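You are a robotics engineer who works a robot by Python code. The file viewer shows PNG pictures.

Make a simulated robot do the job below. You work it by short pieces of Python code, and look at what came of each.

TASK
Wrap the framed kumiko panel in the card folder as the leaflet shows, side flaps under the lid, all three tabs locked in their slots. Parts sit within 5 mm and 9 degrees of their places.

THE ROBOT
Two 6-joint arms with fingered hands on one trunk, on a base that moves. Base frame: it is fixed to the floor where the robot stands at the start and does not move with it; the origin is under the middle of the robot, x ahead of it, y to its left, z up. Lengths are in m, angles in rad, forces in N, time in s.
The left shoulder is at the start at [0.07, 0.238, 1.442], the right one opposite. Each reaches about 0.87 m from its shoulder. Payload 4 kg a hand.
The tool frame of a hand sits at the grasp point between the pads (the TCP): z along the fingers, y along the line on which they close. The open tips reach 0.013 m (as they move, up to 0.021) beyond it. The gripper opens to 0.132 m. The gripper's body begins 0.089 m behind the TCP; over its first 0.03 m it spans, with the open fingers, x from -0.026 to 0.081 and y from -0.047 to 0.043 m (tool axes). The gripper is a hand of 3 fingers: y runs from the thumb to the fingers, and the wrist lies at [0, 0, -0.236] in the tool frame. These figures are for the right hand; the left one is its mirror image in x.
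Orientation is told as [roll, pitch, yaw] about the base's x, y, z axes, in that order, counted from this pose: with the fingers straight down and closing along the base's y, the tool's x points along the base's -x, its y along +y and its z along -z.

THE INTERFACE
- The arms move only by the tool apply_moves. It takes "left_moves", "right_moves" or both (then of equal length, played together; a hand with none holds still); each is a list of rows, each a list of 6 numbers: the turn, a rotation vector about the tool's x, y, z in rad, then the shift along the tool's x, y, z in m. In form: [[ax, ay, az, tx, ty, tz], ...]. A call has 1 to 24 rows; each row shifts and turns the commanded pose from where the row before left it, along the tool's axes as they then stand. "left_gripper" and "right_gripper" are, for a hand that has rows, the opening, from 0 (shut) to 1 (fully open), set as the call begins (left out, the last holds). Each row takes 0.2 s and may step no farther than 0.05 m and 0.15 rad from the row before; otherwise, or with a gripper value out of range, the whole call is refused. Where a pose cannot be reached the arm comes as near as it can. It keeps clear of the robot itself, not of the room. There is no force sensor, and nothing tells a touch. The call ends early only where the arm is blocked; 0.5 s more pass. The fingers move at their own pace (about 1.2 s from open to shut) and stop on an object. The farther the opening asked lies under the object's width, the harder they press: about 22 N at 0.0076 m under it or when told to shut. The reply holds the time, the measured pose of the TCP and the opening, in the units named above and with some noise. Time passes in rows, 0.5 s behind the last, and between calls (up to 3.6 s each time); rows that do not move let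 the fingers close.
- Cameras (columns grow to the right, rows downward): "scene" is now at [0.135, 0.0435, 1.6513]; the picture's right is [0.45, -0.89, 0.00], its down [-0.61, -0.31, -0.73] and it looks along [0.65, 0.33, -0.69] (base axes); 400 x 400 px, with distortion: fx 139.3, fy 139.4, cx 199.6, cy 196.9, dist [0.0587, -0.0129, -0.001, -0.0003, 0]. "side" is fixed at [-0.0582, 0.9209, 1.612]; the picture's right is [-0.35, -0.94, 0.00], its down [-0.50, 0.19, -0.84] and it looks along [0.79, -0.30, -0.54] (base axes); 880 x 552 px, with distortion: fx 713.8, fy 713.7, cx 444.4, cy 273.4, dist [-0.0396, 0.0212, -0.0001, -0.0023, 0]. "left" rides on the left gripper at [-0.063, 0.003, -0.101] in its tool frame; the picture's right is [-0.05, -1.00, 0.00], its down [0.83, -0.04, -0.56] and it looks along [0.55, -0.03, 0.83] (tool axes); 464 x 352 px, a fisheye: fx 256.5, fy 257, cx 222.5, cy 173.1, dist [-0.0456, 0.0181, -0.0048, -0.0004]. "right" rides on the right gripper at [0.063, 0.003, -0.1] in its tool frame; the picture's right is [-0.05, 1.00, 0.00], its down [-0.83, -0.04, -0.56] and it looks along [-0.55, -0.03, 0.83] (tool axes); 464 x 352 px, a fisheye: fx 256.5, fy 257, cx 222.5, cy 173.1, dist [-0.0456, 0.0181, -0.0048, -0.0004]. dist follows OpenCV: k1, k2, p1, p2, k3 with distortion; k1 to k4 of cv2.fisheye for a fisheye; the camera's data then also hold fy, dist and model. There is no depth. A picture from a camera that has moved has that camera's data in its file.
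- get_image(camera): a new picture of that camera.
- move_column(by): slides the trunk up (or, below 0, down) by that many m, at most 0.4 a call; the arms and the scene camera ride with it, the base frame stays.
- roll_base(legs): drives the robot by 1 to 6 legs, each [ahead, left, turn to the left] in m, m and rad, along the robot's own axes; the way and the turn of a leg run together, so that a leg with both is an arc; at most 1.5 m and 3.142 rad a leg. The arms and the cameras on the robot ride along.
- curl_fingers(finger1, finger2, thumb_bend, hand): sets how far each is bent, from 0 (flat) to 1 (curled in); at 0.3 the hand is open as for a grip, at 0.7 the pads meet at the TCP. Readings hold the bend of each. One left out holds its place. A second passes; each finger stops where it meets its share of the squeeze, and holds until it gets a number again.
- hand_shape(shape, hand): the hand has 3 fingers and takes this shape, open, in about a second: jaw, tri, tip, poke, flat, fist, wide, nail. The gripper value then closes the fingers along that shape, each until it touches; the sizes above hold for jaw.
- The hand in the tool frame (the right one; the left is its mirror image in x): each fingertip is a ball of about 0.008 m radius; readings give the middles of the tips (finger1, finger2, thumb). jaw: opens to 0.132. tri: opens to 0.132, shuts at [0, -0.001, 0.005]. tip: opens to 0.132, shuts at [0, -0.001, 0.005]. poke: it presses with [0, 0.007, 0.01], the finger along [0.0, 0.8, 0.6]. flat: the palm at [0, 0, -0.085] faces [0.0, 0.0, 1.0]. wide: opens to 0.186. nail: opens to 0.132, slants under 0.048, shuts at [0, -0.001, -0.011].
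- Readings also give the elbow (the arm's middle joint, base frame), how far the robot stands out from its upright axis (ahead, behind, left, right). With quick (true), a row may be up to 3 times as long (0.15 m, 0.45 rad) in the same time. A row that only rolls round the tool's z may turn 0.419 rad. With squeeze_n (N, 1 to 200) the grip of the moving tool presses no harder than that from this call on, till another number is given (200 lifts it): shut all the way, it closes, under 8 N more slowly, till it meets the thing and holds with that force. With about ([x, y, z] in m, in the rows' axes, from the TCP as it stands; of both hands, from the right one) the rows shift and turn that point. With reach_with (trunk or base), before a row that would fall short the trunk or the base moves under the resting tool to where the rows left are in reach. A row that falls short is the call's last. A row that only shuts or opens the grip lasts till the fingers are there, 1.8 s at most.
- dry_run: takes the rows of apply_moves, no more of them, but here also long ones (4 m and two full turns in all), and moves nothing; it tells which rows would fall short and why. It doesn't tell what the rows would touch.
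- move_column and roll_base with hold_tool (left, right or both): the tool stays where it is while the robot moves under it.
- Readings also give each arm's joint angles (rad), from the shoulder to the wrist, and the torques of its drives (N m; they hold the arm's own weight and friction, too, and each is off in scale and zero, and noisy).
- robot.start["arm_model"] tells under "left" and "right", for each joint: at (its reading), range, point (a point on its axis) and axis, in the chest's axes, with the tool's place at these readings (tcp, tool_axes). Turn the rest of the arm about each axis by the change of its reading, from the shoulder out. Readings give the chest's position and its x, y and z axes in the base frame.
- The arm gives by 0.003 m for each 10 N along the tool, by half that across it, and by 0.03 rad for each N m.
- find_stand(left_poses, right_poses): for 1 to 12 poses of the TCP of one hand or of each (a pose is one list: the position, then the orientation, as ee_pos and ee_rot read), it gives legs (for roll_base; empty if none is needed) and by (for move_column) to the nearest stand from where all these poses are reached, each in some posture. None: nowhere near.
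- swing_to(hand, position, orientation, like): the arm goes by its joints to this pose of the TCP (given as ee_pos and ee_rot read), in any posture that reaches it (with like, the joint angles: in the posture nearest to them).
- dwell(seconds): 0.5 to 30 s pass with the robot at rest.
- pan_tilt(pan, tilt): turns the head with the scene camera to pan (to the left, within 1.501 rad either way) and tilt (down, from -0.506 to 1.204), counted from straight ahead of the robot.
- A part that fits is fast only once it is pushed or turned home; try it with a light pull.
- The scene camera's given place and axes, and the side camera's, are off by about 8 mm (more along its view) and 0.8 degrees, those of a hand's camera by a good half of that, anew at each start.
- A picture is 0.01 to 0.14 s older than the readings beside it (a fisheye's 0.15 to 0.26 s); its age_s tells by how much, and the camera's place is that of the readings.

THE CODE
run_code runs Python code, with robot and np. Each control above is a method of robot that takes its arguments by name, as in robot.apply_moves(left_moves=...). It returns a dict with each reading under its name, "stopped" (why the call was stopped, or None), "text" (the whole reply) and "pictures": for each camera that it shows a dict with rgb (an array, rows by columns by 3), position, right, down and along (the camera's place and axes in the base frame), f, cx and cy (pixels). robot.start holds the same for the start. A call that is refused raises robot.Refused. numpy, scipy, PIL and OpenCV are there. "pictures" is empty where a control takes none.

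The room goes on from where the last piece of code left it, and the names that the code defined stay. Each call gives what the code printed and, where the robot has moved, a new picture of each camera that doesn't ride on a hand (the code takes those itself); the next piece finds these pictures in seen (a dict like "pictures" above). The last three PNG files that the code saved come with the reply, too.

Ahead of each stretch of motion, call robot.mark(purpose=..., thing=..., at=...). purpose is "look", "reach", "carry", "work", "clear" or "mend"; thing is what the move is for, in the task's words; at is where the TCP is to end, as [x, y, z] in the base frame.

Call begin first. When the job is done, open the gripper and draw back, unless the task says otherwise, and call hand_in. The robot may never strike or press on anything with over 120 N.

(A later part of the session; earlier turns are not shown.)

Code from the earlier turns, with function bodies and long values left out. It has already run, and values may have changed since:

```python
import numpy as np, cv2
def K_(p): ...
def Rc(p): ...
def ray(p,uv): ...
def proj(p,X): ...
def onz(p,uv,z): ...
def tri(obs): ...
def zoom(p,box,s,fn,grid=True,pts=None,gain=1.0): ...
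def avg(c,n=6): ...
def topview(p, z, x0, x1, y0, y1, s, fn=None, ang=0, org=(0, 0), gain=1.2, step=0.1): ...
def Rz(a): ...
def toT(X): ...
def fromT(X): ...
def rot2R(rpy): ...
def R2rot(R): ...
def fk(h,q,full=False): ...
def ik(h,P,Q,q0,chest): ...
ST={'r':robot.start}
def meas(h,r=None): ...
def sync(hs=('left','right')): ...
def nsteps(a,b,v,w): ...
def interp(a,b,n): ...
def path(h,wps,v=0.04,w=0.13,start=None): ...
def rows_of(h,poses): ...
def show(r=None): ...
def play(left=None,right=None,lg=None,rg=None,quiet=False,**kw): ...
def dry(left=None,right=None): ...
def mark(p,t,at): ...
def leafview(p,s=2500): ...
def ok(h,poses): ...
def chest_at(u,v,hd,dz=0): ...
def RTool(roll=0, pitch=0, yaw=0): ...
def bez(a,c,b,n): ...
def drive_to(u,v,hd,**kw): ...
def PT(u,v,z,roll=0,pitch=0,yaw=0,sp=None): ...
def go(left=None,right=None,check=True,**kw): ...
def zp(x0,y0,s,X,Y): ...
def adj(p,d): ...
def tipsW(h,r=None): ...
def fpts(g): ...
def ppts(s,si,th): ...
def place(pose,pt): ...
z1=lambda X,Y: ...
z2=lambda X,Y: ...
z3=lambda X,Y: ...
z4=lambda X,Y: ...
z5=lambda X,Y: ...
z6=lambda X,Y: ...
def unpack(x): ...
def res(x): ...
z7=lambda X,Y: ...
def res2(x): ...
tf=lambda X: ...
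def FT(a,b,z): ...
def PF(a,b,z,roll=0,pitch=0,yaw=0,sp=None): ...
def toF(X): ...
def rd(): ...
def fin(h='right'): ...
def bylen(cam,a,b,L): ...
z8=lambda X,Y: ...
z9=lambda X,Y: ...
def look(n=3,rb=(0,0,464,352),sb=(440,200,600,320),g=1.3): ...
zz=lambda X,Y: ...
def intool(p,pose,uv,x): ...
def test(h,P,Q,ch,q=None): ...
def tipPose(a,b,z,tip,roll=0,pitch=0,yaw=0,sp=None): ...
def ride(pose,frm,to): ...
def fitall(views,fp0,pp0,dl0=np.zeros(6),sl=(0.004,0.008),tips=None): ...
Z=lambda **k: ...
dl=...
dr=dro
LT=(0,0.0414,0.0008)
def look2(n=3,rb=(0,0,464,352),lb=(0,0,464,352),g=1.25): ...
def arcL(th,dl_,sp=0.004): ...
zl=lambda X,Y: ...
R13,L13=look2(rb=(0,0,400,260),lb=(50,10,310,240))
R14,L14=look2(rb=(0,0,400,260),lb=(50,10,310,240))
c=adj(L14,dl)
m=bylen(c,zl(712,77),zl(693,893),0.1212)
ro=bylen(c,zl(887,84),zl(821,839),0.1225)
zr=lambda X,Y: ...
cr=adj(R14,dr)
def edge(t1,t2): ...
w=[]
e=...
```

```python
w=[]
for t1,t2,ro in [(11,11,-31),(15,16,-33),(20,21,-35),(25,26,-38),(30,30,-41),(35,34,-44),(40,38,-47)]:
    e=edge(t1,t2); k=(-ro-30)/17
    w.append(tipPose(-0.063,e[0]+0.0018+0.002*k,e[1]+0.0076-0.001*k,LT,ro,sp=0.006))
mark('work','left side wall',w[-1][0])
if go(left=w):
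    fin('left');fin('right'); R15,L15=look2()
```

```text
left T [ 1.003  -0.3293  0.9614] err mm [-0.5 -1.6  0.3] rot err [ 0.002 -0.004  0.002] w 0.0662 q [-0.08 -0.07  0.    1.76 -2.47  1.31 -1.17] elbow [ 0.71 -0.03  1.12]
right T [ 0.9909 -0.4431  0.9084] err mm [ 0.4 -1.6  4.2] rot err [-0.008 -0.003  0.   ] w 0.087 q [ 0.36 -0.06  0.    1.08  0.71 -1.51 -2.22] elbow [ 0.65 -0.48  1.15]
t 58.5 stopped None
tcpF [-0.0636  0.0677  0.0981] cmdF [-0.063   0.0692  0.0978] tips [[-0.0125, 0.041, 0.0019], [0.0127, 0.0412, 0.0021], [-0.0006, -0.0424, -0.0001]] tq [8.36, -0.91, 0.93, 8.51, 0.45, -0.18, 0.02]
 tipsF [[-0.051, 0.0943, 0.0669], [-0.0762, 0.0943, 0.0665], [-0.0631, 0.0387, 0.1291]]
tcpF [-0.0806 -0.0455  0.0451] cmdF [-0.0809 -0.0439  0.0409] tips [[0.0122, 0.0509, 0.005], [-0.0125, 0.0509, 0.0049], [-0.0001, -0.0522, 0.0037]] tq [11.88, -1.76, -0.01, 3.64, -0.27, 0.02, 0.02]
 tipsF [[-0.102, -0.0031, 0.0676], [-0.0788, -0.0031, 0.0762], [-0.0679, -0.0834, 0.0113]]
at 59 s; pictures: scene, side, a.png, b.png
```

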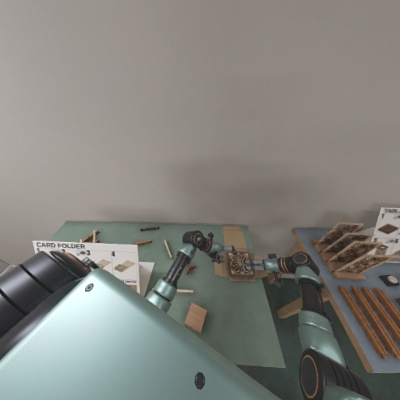

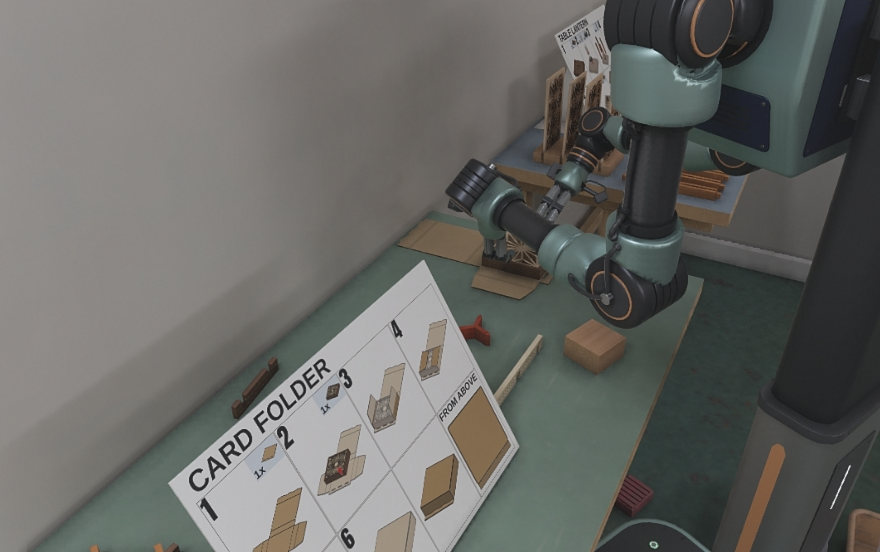

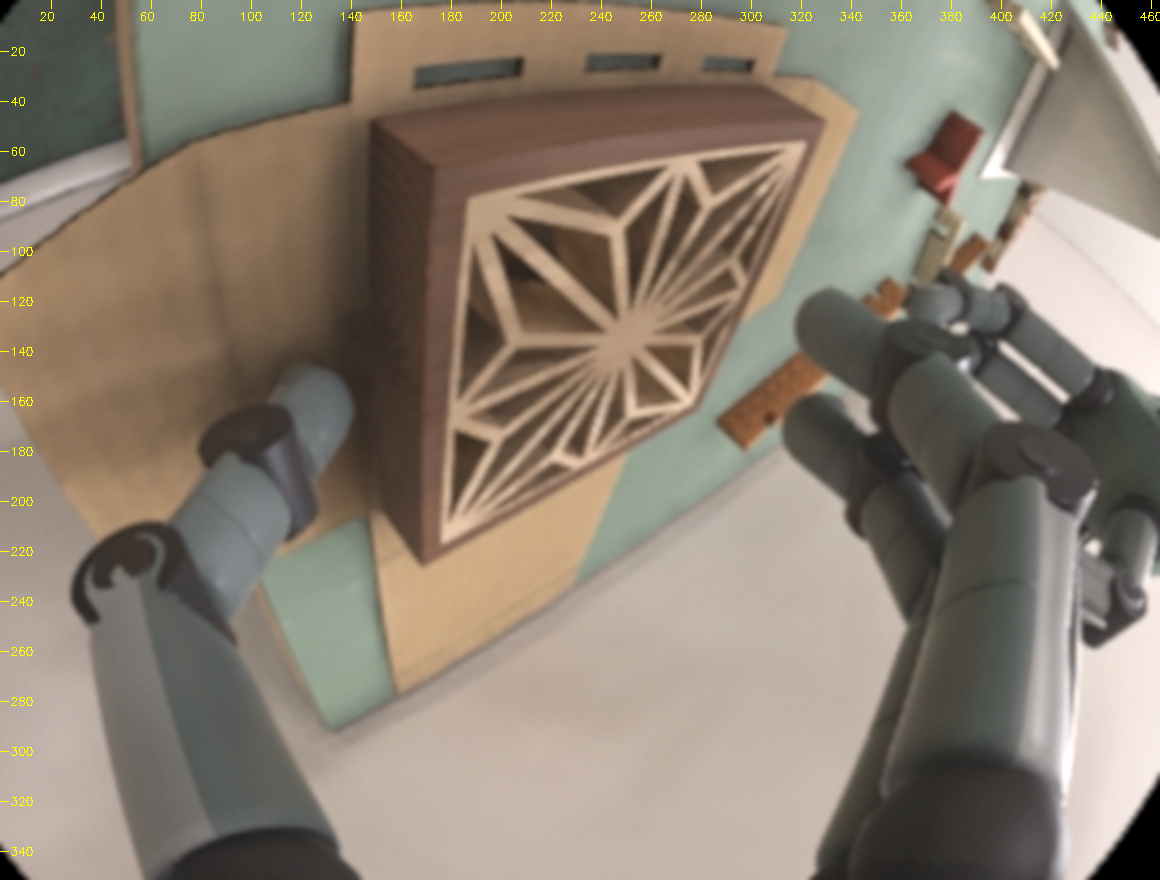

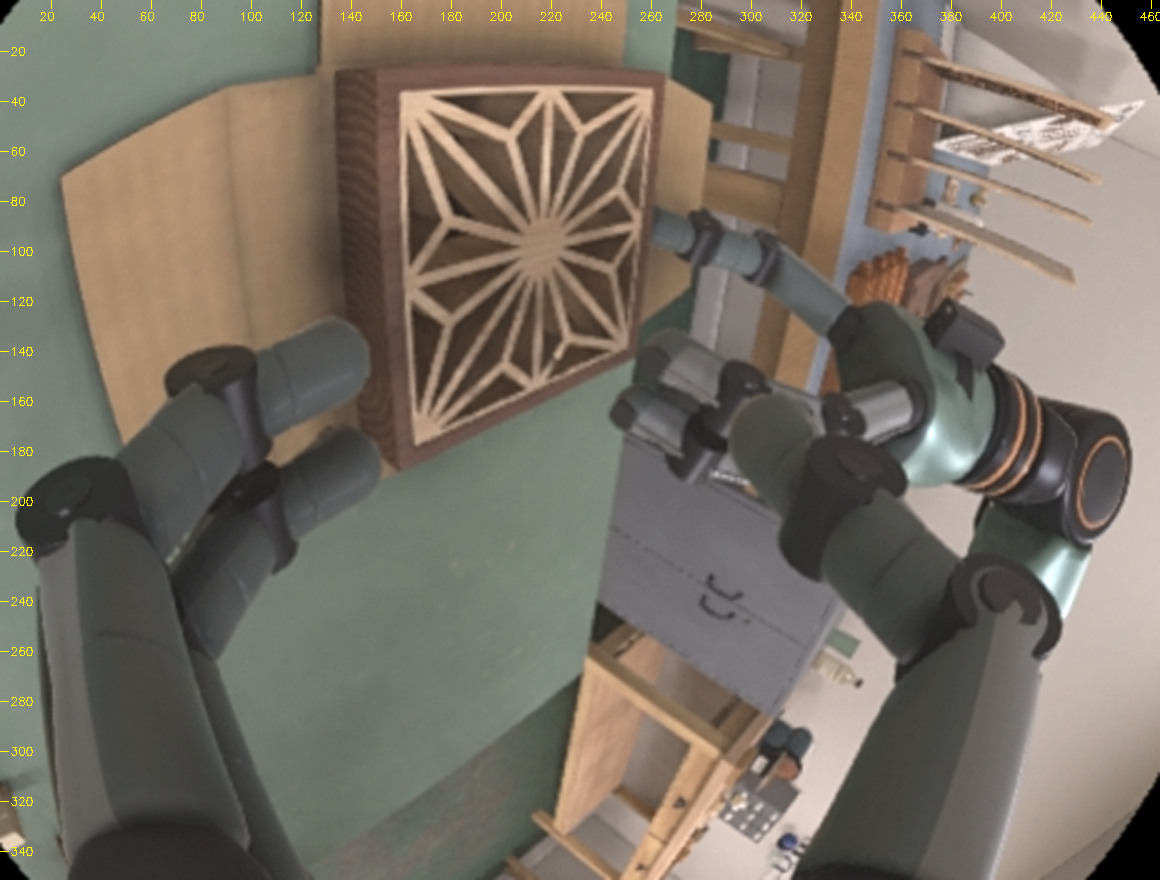

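```python
def circ(psi,d,ro,sp=0.004):
    t=np.radians(psi); return tipPose(-0.063,0.090+(0.045-d)*np.cos(t)+0.0045,-0.0015+(0.045-d)*np.sin(t)+0.0093,LT,ro,sp=sp)
mark('mend','left side flap',circ(30,0.004,-31)[0])
go(left=[tipPose(-0.063,0.135,0.035,LT,-35,sp=0.03),tipPose(-0.063,0.149,0.015,LT,-30,sp=0.013),tipPose(-0.063,0.149,0.003,LT,-30,sp=0.006),tipPose(-0.063,0.1385,0.003,LT,-30,sp=0.004),tipPose(-0.063,0.1372,0.004,LT,-30),
 circ(3.5,0.0026,-30,0.0025),circ(12,0.003,-30),circ(21,0.0035,-30),circ(30,0.004,-31)])
fin('left');fin('right')
R16,L16=look2(rb=(100,0,464,260),lb=(50,10,310,240))
```

```text
left T [ 1.0025 -0.2989  0.9146] err mm [0.  3.2 1. ] rot err [ 0.012 -0.    -0.002] w 0.0661 q [-0.04 -0.14  0.    1.7  -2.8   1.42 -1.13] elbow [ 0.71 -0.05  1.12]
right T [ 0.991  -0.4428  0.9084] err mm [ 0.4 -1.2  4.2] rot err [-0.01  -0.003 -0.005] w 0.0869 q [ 0.36 -0.06  0.    1.08  0.7  -1.51 -2.22] elbow [ 0.65 -0.48  1.15]
t 62.7 stopped None
tcpF [-0.0628  0.0981  0.0513] cmdF [-0.063   0.0949  0.0503] tips [[-0.0127, 0.0423, 0.0012], [0.0116, 0.0416, 0.0014], [-0.0006, -0.0424, -0.0001]] tq [9.97, -3.13, 0.39, 8.64, 0.96, -0.72, 0.03]
 tipsF [[-0.0501, 0.134, 0.0289], [-0.0744, 0.1333, 0.0291], [-0.0623, 0.0616, 0.0728]]
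tcpF [-0.0805 -0.0452  0.0451] cmdF [-0.0809 -0.0439  0.0409] tips [[0.0122, 0.0509, 0.005], [-0.0125, 0.0509, 0.0049], [-0.0001, -0.0522, 0.0037]] tq [11.46, -2.07, -0.02, 3.94, -0.18, -0.08, 0.03]
 tipsF [[-0.1017, -0.0026, 0.0676], [-0.0786, -0.0027, 0.0762], [-0.0681, -0.0832, 0.0114]]
at 63 s; pictures: scene, side, a.png, b.png
```

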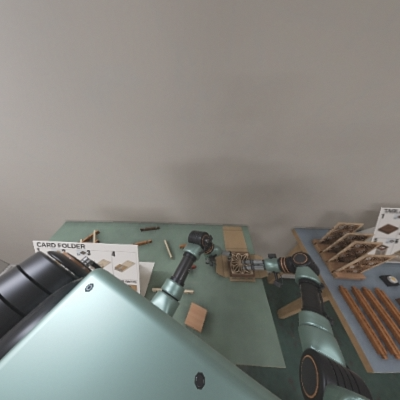

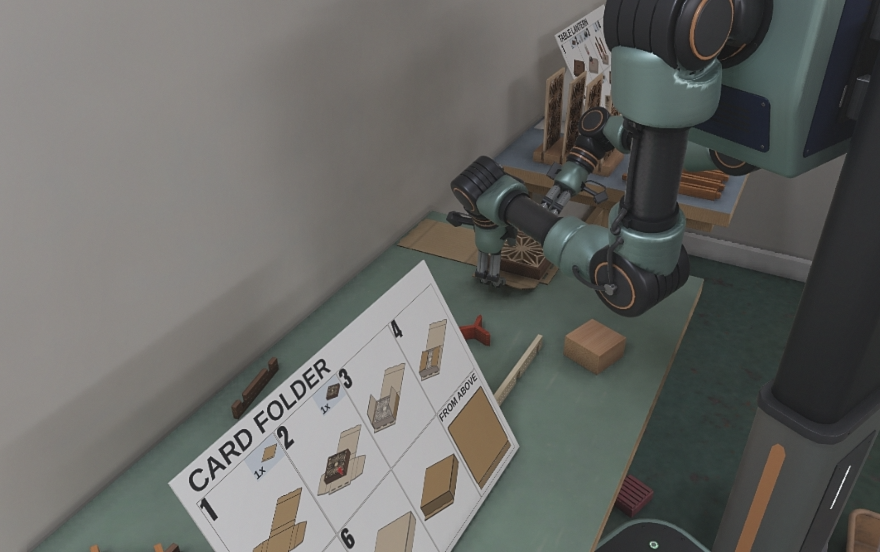

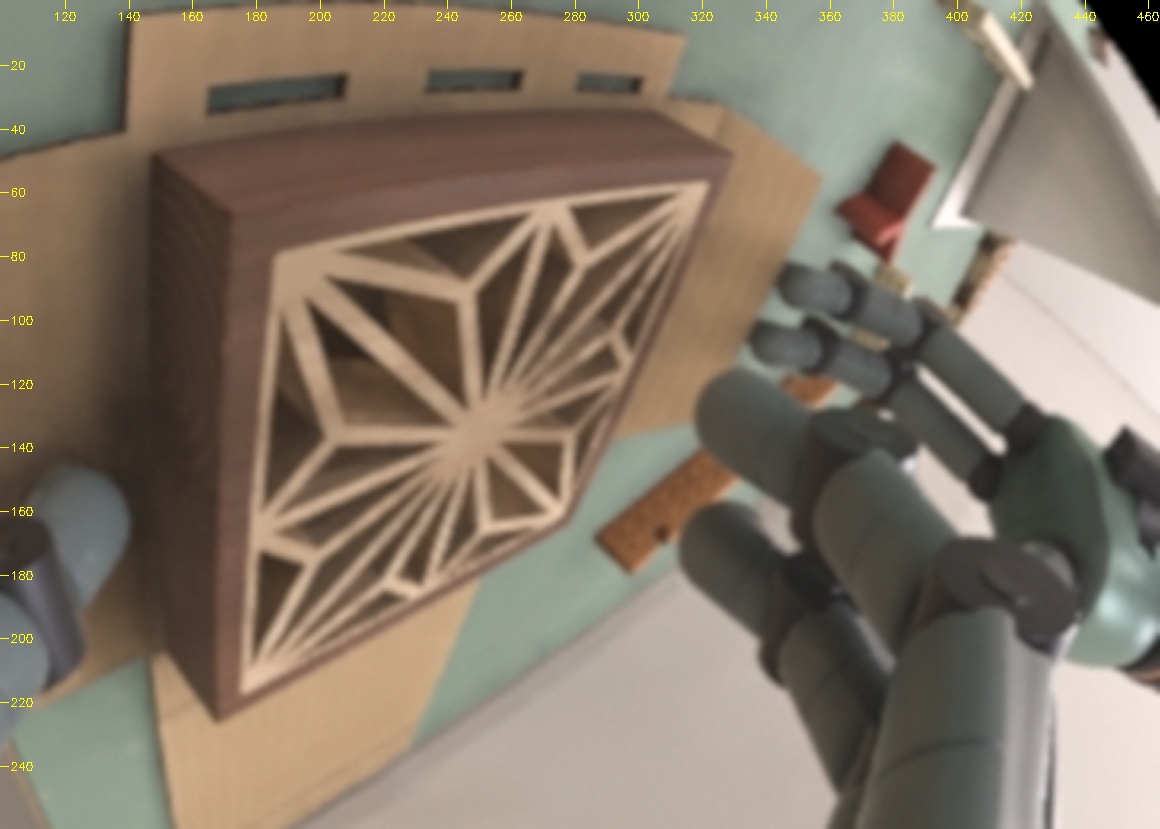

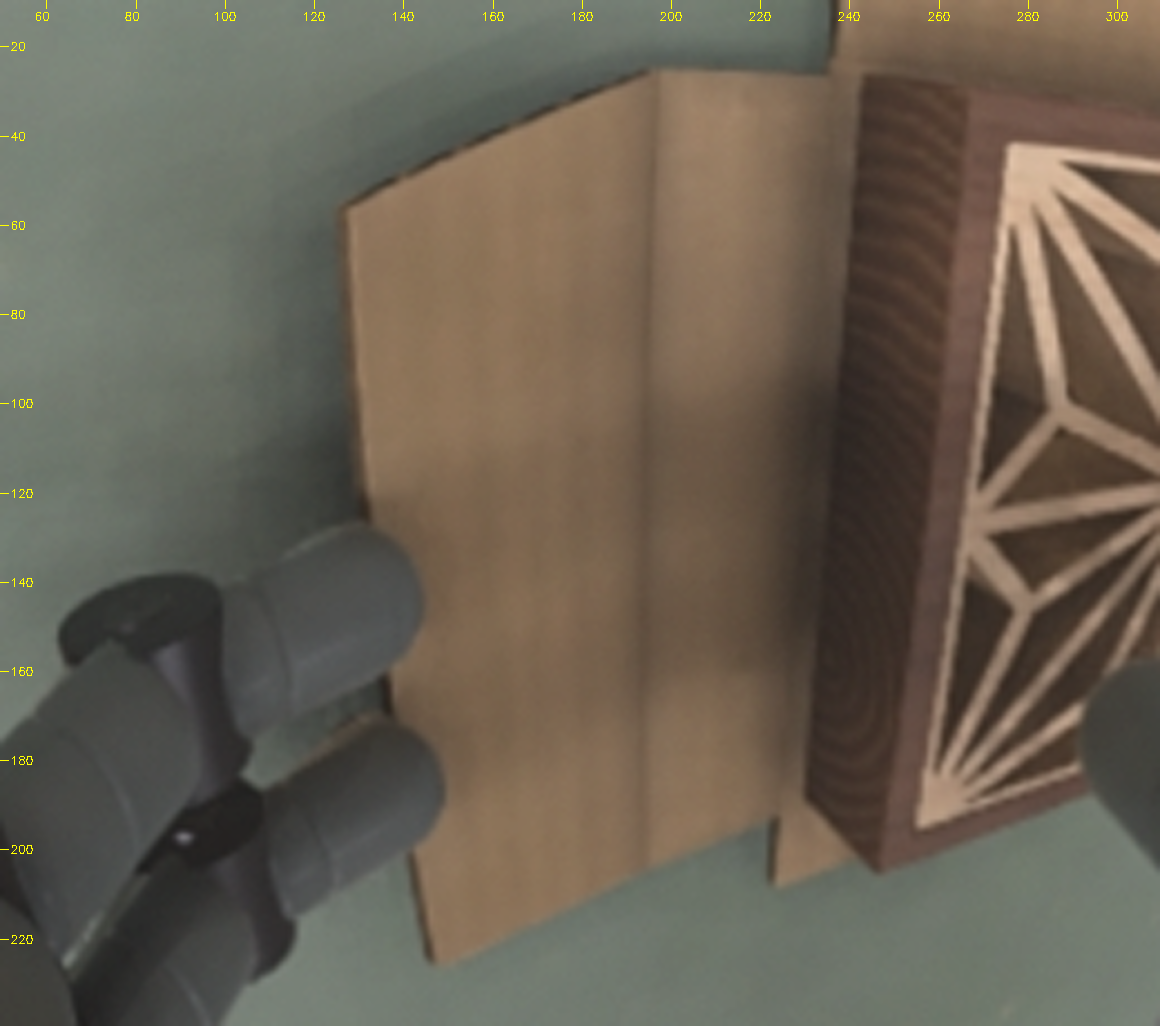

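```python
c=adj(L16,dl)
e=bylen(c,zl(350,211),zl(440,968),0.0985); m=bylen(c,zl(657,69),zl(646,869),0.1212); ro=bylen(c,zl(832,75),zl(779,815),0.1225)
print(e.round(4),m.round(4),ro.round(4))
zr=lambda X,Y:zp(100,0,1160/364,X,Y); cr=adj(R16,dr)
for n,a,b in [('flap near',zl(440,968),zr(821,179)),('crease near',zl(646,869),zr(724,104)),('lip',zl(777,887),zr(686,37))]:
    X,e=tri([(c,a),(cr,b)]); print(n,toF(X).round(4),e)
```

```text
[[-0.0142  0.1293  0.0206]
 [-0.1127  0.1295  0.0206]] [[-0.0018  0.0893  0.0032]
 [-0.123   0.0899  0.0032]] [[-0.0019  0.0619 -0.001 ]
 [-0.1244  0.0622 -0.001 ]]
flap near [-0.1099  0.1292  0.0212] [array([ 0.1, -2.7]), array([ 1.5, -0.4])]
crease near [-0.1231  0.089   0.0016] [array([ 0.2, -1.5]), array([ 1.1, -0.5])]
lip [-0.1394  0.062  -0.    ] [array([ 0.1, -1.1]), array([ 1.1, -0.5])]
at 63 s; pictures: none, as the robot has not moved
```

```python
mark('work','left side flap',circ(62,0.006,-35)[0])
if go(left=[circ(38,0.0048,-32),circ(46,0.0053,-33),circ(54,0.0057,-34),circ(62,0.006,-35)]):
    fin('left');fin('right')
    R17,L17=look2(rb=(100,0,464,260),lb=(50,10,310,240))
```

```text
left T [ 1.0035 -0.3184  0.932 ] err mm [ 0.4 -0.8  2.1] rot err [ 0.013 -0.005  0.   ] w 0.066 q [-0.04 -0.15  0.    1.72 -2.76  1.41 -1.13] elbow [ 0.71 -0.05  1.12]
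right T [ 0.9907 -0.4423  0.9082] err mm [ 0.2 -0.7  4. ] rot err [-0.011 -0.004 -0.002] w 0.0869 q [ 0.36 -0.06  0.    1.08  0.7  -1.51 -2.22] elbow [ 0.65 -0.48  1.15]
t 64.8 stopped None
tcpF [-0.0626  0.0785  0.0687] cmdF [-0.063   0.0794  0.0666] tips [[-0.012, 0.0388, 0.0009], [0.012, 0.0396, 0.0007], [-0.0006, -0.0424, -0.0001]] tq [6.65, -2.41, 0.76, 6.31, 0.28, -0.41, 0.03]
 tipsF [[-0.0505, 0.1101, 0.0462], [-0.0745, 0.1109, 0.0458], [-0.0622, 0.0435, 0.0927]]
tcpF [-0.0808 -0.0447  0.0449] cmdF [-0.0809 -0.0439  0.0409] tips [[0.0122, 0.0509, 0.005], [-0.0125, 0.0509, 0.0049], [0.0, -0.0513, 0.0049]] tq [10.63, -2.35, -0.09, 3.38, -0.16, -0.14, 0.03]
 tipsF [[-0.1021, -0.0022, 0.0673], [-0.079, -0.0022, 0.0759], [-0.0681, -0.0812, 0.0109]]
at 65 s; pictures: scene, side, a.png, b.png
```

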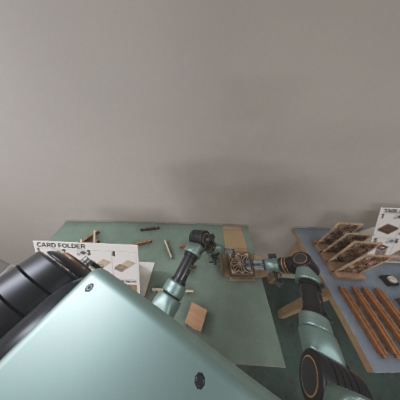

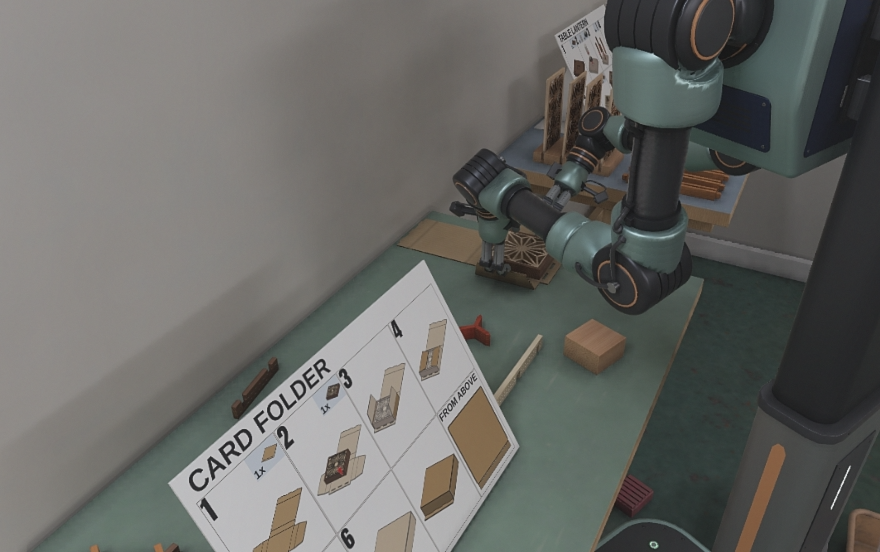

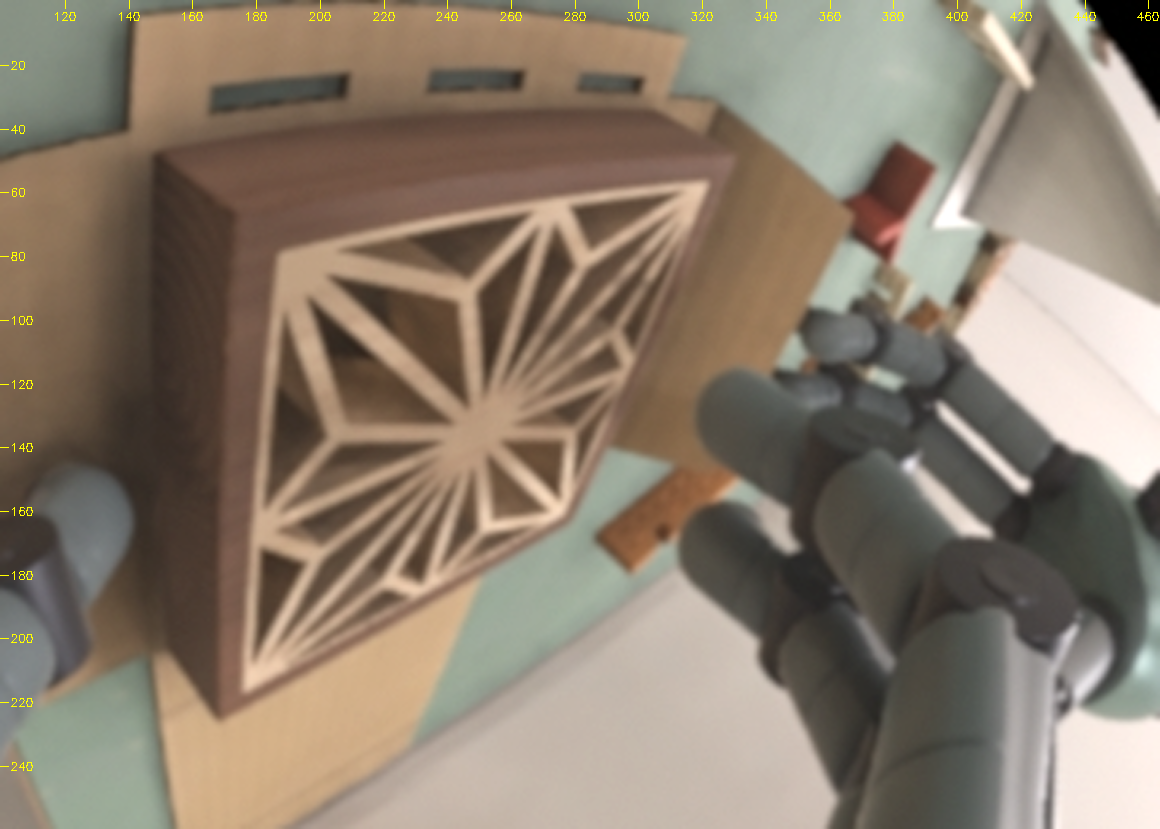

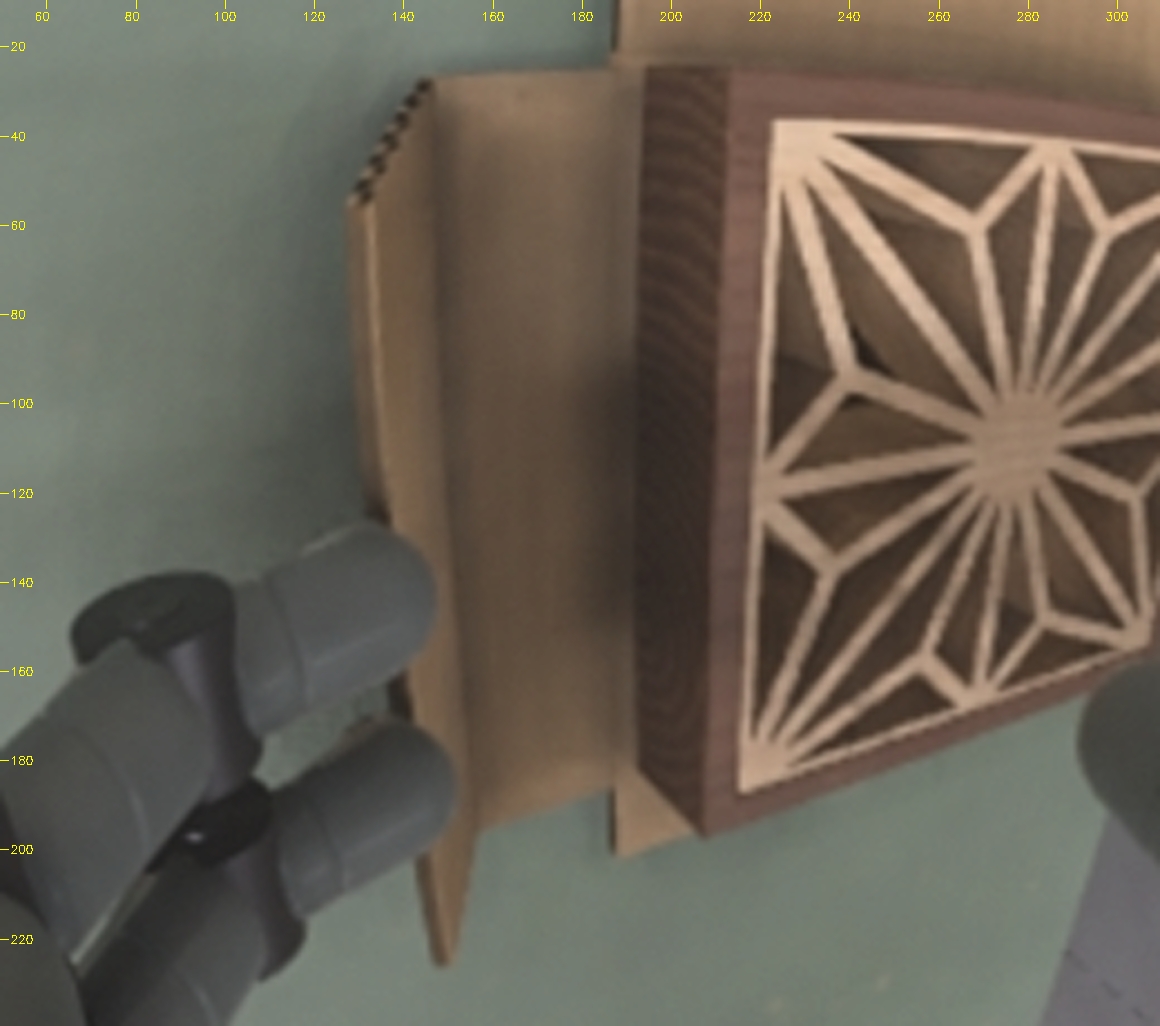

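```python
mark('work','left side flap',tipPose(-0.063,0.150,0.02,LT,-40)[0])
if go(left=[circ(71,0.006,-37,0.005),circ(80,0.006,-40,0.005),circ(74,0.001,-40,0.006),circ(55,-0.002,-40,0.01),circ(35,-0.006,-40,0.01),tipPose(-0.063,0.150,0.02,LT,-40,sp=0.01)]):
    fin('left');fin('right')
    R18,L18=look2(rb=(100,0,464,260),lb=(50,10,410,260))
```

```text
left T [ 1.0014 -0.2783  0.9113] err mm [-0.1 -0.1  0.8] rot err [-0.001 -0.002 -0.004] w 0.066 q [-0.12  0.02  0.    1.7  -2.48  1.28 -1.19] elbow [0.71 0.01 1.12]
right T [ 0.9906 -0.4422  0.9082] err mm [-0.  -0.6  4. ] rot err [-0.006 -0.007 -0.002] w 0.0865 q [ 0.36 -0.06  0.    1.08  0.71 -1.51 -2.22] elbow [ 0.65 -0.48  1.15]
t 68.2 stopped None
tcpF [-0.0631  0.1187  0.048 ] cmdF [-0.063   0.1188  0.0472] tips [[-0.0121, 0.0412, 0.0013], [0.0119, 0.0413, 0.0008], [-0.0006, -0.0424, -0.0001]] tq [6.61, -0.34, 0.39, 8.23, 0.39, -0.28, -0.03]
 tipsF [[-0.0508, 0.1494, 0.0205], [-0.0748, 0.1498, 0.0208], [-0.0627, 0.0863, 0.0754]]
tcpF [-0.0809 -0.0445  0.0449] cmdF [-0.0809 -0.0439  0.0409] tips [[0.0122, 0.0509, 0.005], [-0.0125, 0.0509, 0.0049], [0.0, -0.0517, 0.0039]] tq [11.57, -1.42, -0.04, 3.93, -0.23, -0.09, 0.07]
 tipsF [[-0.1023, -0.0021, 0.0674], [-0.0792, -0.0022, 0.0761], [-0.0684, -0.0819, 0.0112]]
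at 68 s; pictures: scene, side, a.png, b.png
```

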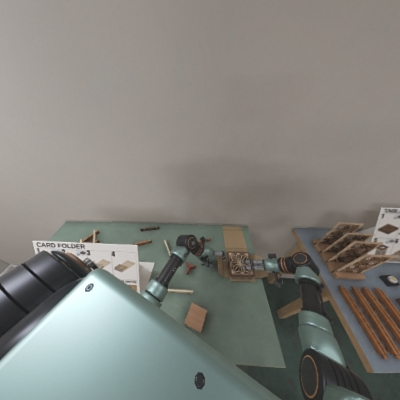

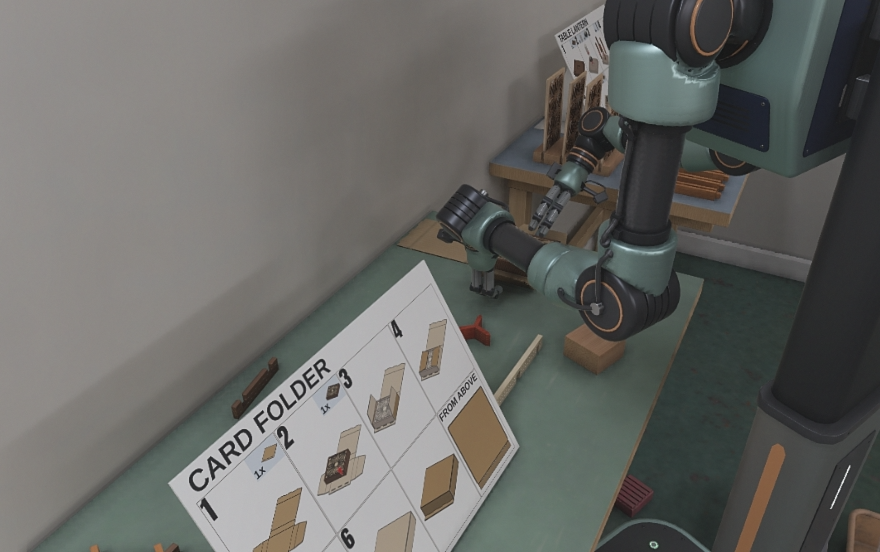

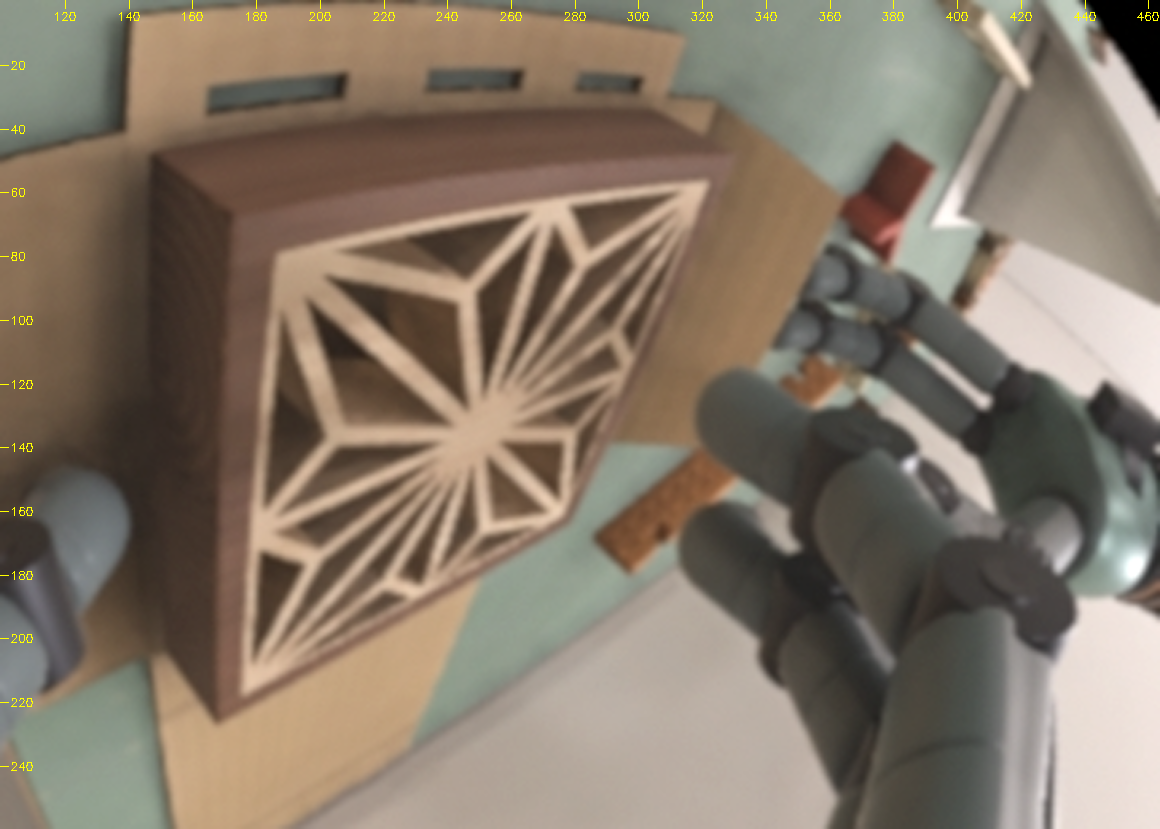

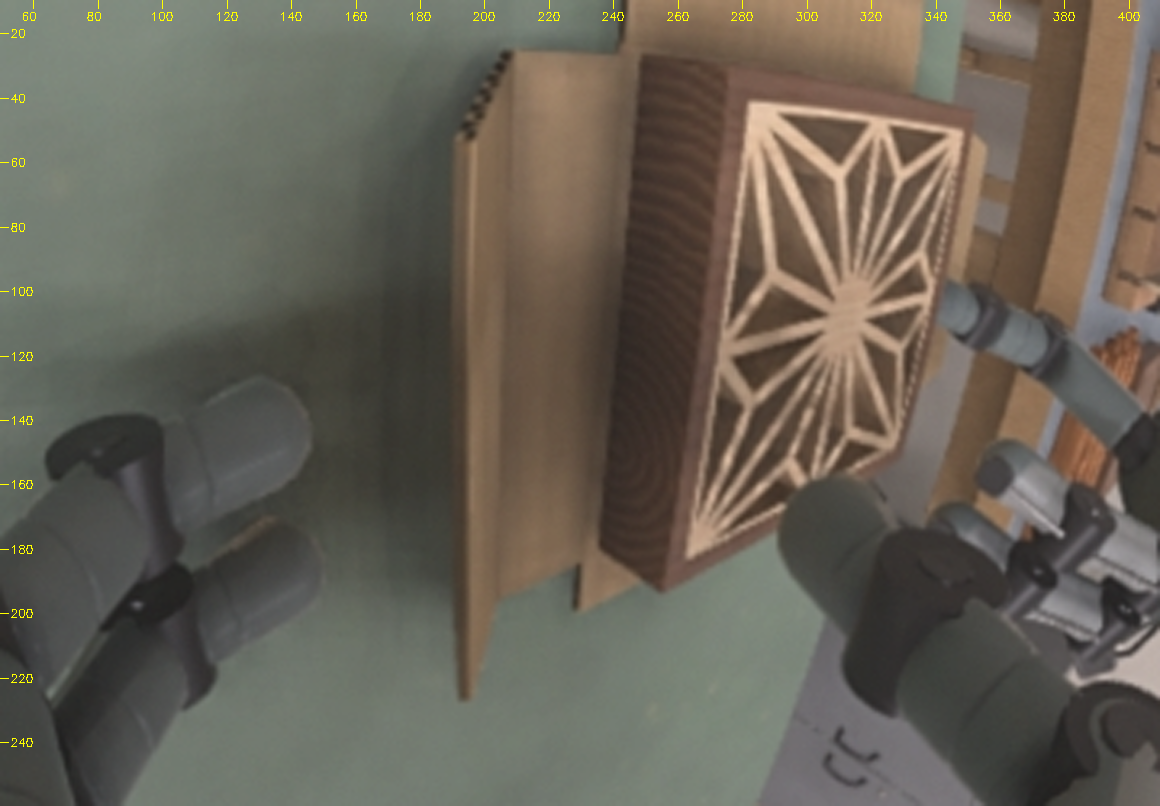

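```python
zl2=lambda X,Y:zp(50,10,1160/360,X,Y); c=adj(L18,dl); cr=adj(R18,dr)
print(bylen(c,zl2(476,140),zl2(473,701),0.0985).round(4),bylen(c,zl2(513,51),zl2(499,600),0.1212).round(4))
for n,a,b in [('flap near',zl2(473,701),zr(843,198)),('crease near',zl2(499,600),zr(718,100))]:
    X,e=tri([(c,a),(cr,b)]); print(n,toF(X).round(4),e)
print(bylen(adj(L17,dl),zl(373,203),zl(453,966),0.0985).round(4))
```

```text
[[-0.0119  0.12    0.0297]
 [-0.1104  0.1204  0.0297]] [[-0.0003  0.0906 -0.0024]
 [-0.1215  0.0903 -0.0024]]
flap near [-0.109   0.1212  0.031 ] [array([0. , 0.3]), array([-0.1,  0. ])]
crease near [-0.1216  0.0906 -0.0021] [array([-0. ,  0.5]), array([-0.4,  0.2])]
[[-0.013   0.1068  0.0387]
 [-0.1115  0.1074  0.0387]]
at 68 s; pictures: none, as the robot has not moved
```

```python
mark('reach','left side wall',tipPose(-0.063,0.118,0.008,(0,0.033,0.005),-48)[0])
r=robot.curl_fingers(finger1=0.55,finger2=0.55,thumb_bend=0.55,hand='left'); ST['r']=r
r=robot.curl_fingers(finger1=0.62,finger2=0.62,hand='right'); ST['r']=r
fin('left'); fin('right')
R19,L19=look2()
```

```text
tcpF [-0.0632  0.1184  0.0479] cmdF [-0.063   0.1188  0.0472] tips [[-0.0111, 0.0329, 0.0048], [0.0127, 0.0321, 0.0041], [0.0002, -0.0336, 0.0037]] tq [6.66, 0.21, 0.54, 8.37, 0.34, -0.27, -0.04]
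 tipsF [[-0.052, 0.1405, 0.0231], [-0.0758, 0.1404, 0.0241], [-0.0635, 0.0903, 0.0667]]
tcpF [-0.0807 -0.045   0.0438] cmdF [-0.0809 -0.0439  0.0409] tips [[0.0117, 0.0369, 0.0056], [-0.0117, 0.0378, 0.0052], [-0.0003, -0.0515, 0.0044]] tq [11.35, -2.2, 0.11, 3.94, -0.03, -0.21, 0.04]
 tipsF [[-0.0984, -0.0129, 0.0576], [-0.0767, -0.0125, 0.0666], [-0.0679, -0.0819, 0.0101]]
at 71 s; pictures: scene, side, a.png, b.png
```

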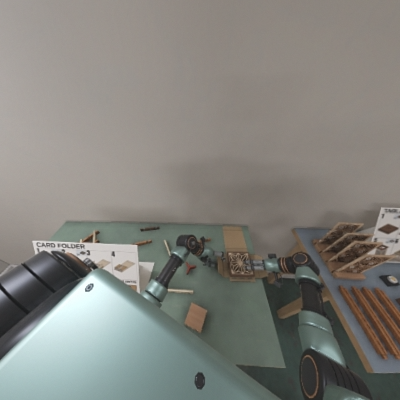

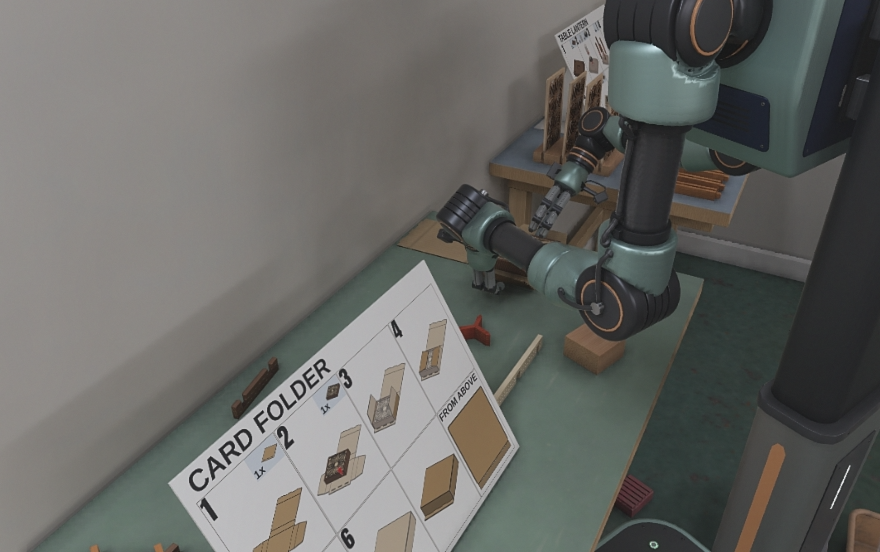

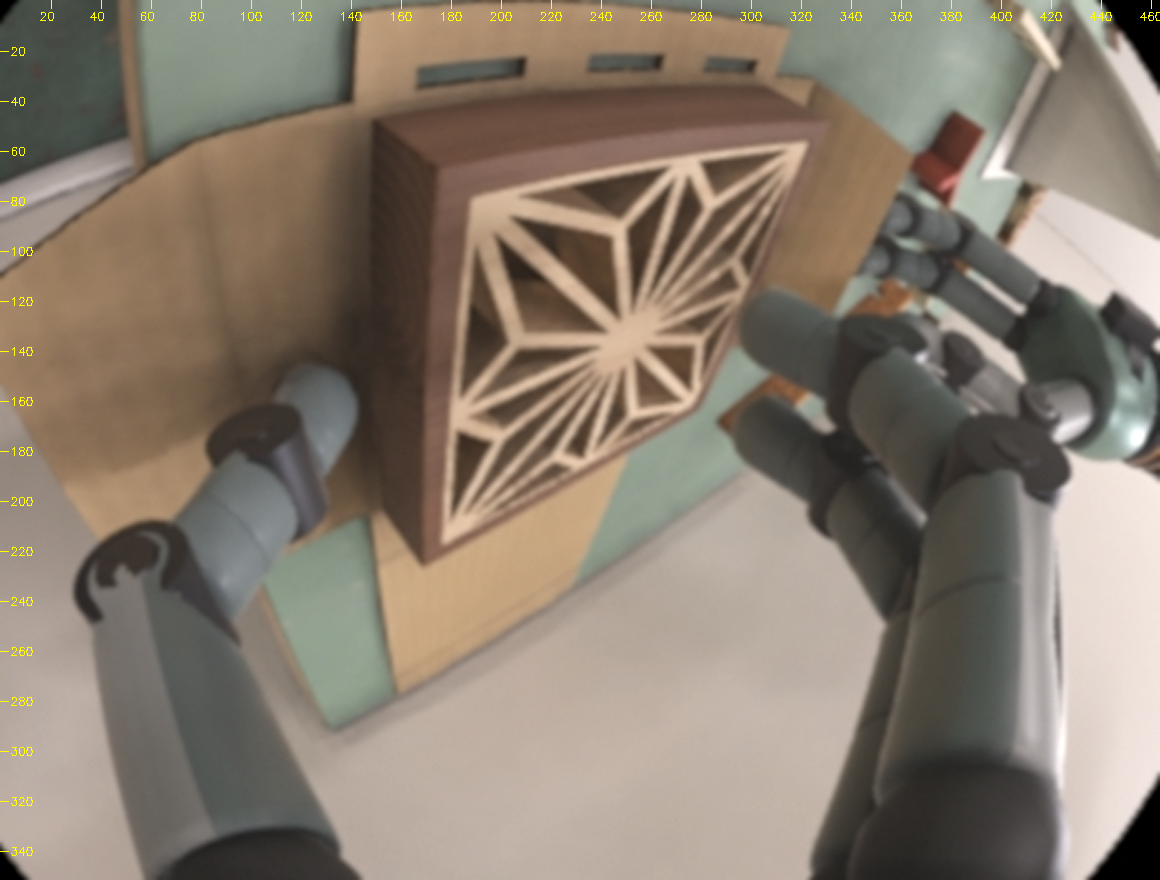

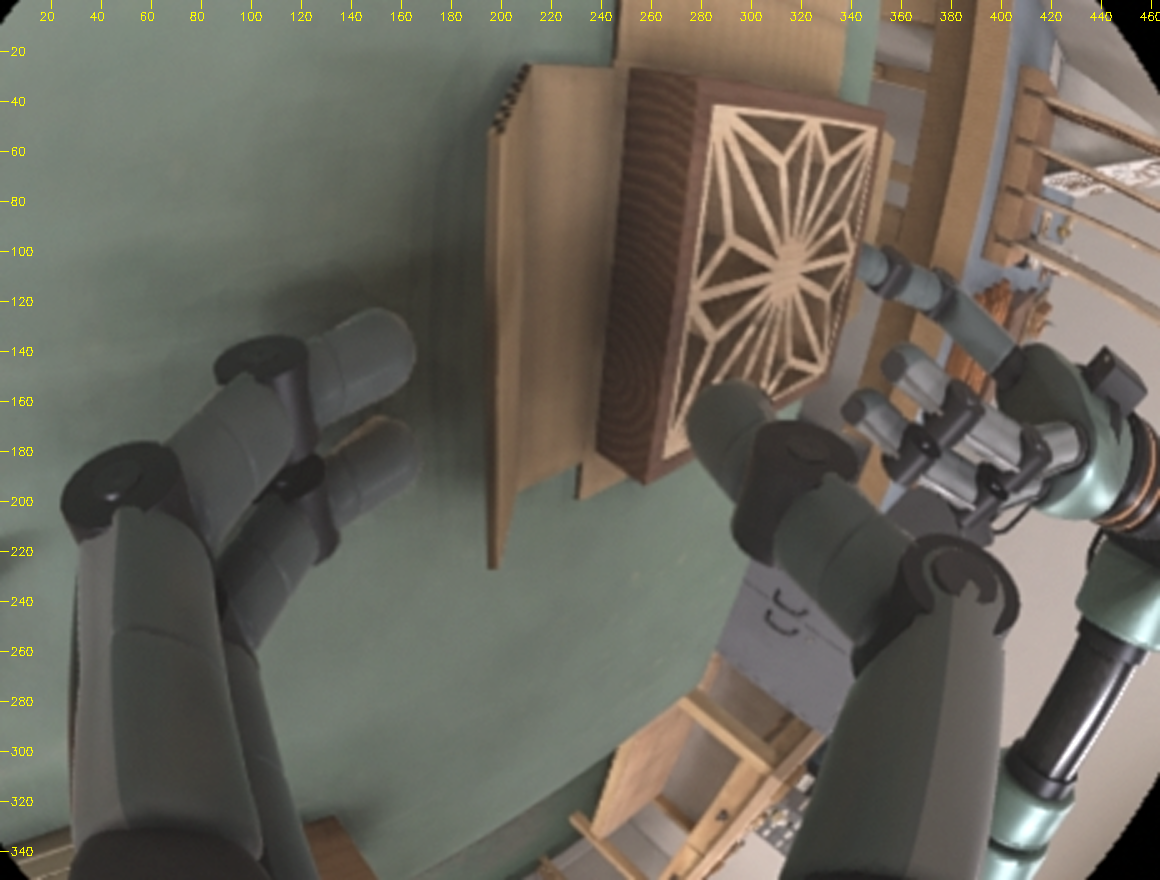

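```python
LT2=(0,0.0325,0.0045)
def LP(b,z,ro,sp=0.006,a=-0.063,**k): return tipPose(a,b,z,LT2,ro,sp=sp,**k)
mark('work','left side wall',LP(0.071,0.0365,-48)[0])
if go(left=[LP(0.132,0.009,-42,0.01),LP(0.113,0.007,-42,0.008),LP(0.104,0.0165,-42),LP(0.0935,0.027,-43),LP(0.0805,0.0345,-46),LP(0.071,0.0365,-48)]):
    fin('left');fin('right'); R20,L20=look2()
```

```text
left T [ 1.0039 -0.3448  0.9282] err mm [-0.4 -0.4  1.2] rot err [ 0.001  0.001 -0.004] w 0.0545 q [-0.05 -0.1   0.    1.62 -2.45  1.22 -1.25] elbow [ 0.71 -0.04  1.12]
right T [ 0.9919 -0.4422  0.908 ] err mm [ 1.3 -0.7  3.8] rot err [-0.008 -0.005 -0.002] w 0.0573 q [ 0.36 -0.06  0.    1.08  0.71 -1.5  -2.23] elbow [ 0.65 -0.48  1.15]
t 74.3 stopped None
tcpF [-0.0634  0.0522  0.0649] cmdF [-0.063   0.0526  0.0637] tips [[-0.012, 0.0338, 0.0052], [0.012, 0.0345, 0.004], [0.0002, -0.0336, 0.0037]] tq [6.77, -1.28, 0.83, 7.76, 0.33, -0.1, -0.11]
 tipsF [[-0.0514, 0.0709, 0.0363], [-0.0754, 0.0724, 0.0366], [-0.0637, 0.0269, 0.0874]]
tcpF [-0.0796 -0.0446  0.0447] cmdF [-0.0809 -0.0439  0.0409] tips [[0.0121, 0.0222, 0.0057], [-0.0117, 0.0202, 0.0045], [0.0, -0.0499, 0.004]] tq [11.83, -2.76, 0.11, 3.9, 0.19, -0.5, 0.07]
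 tipsF [[-0.0944, -0.0239, 0.0496], [-0.0719, -0.0262, 0.0575], [-0.0675, -0.0806, 0.012]]
at 74 s; pictures: scene, side, a.png, b.png
```

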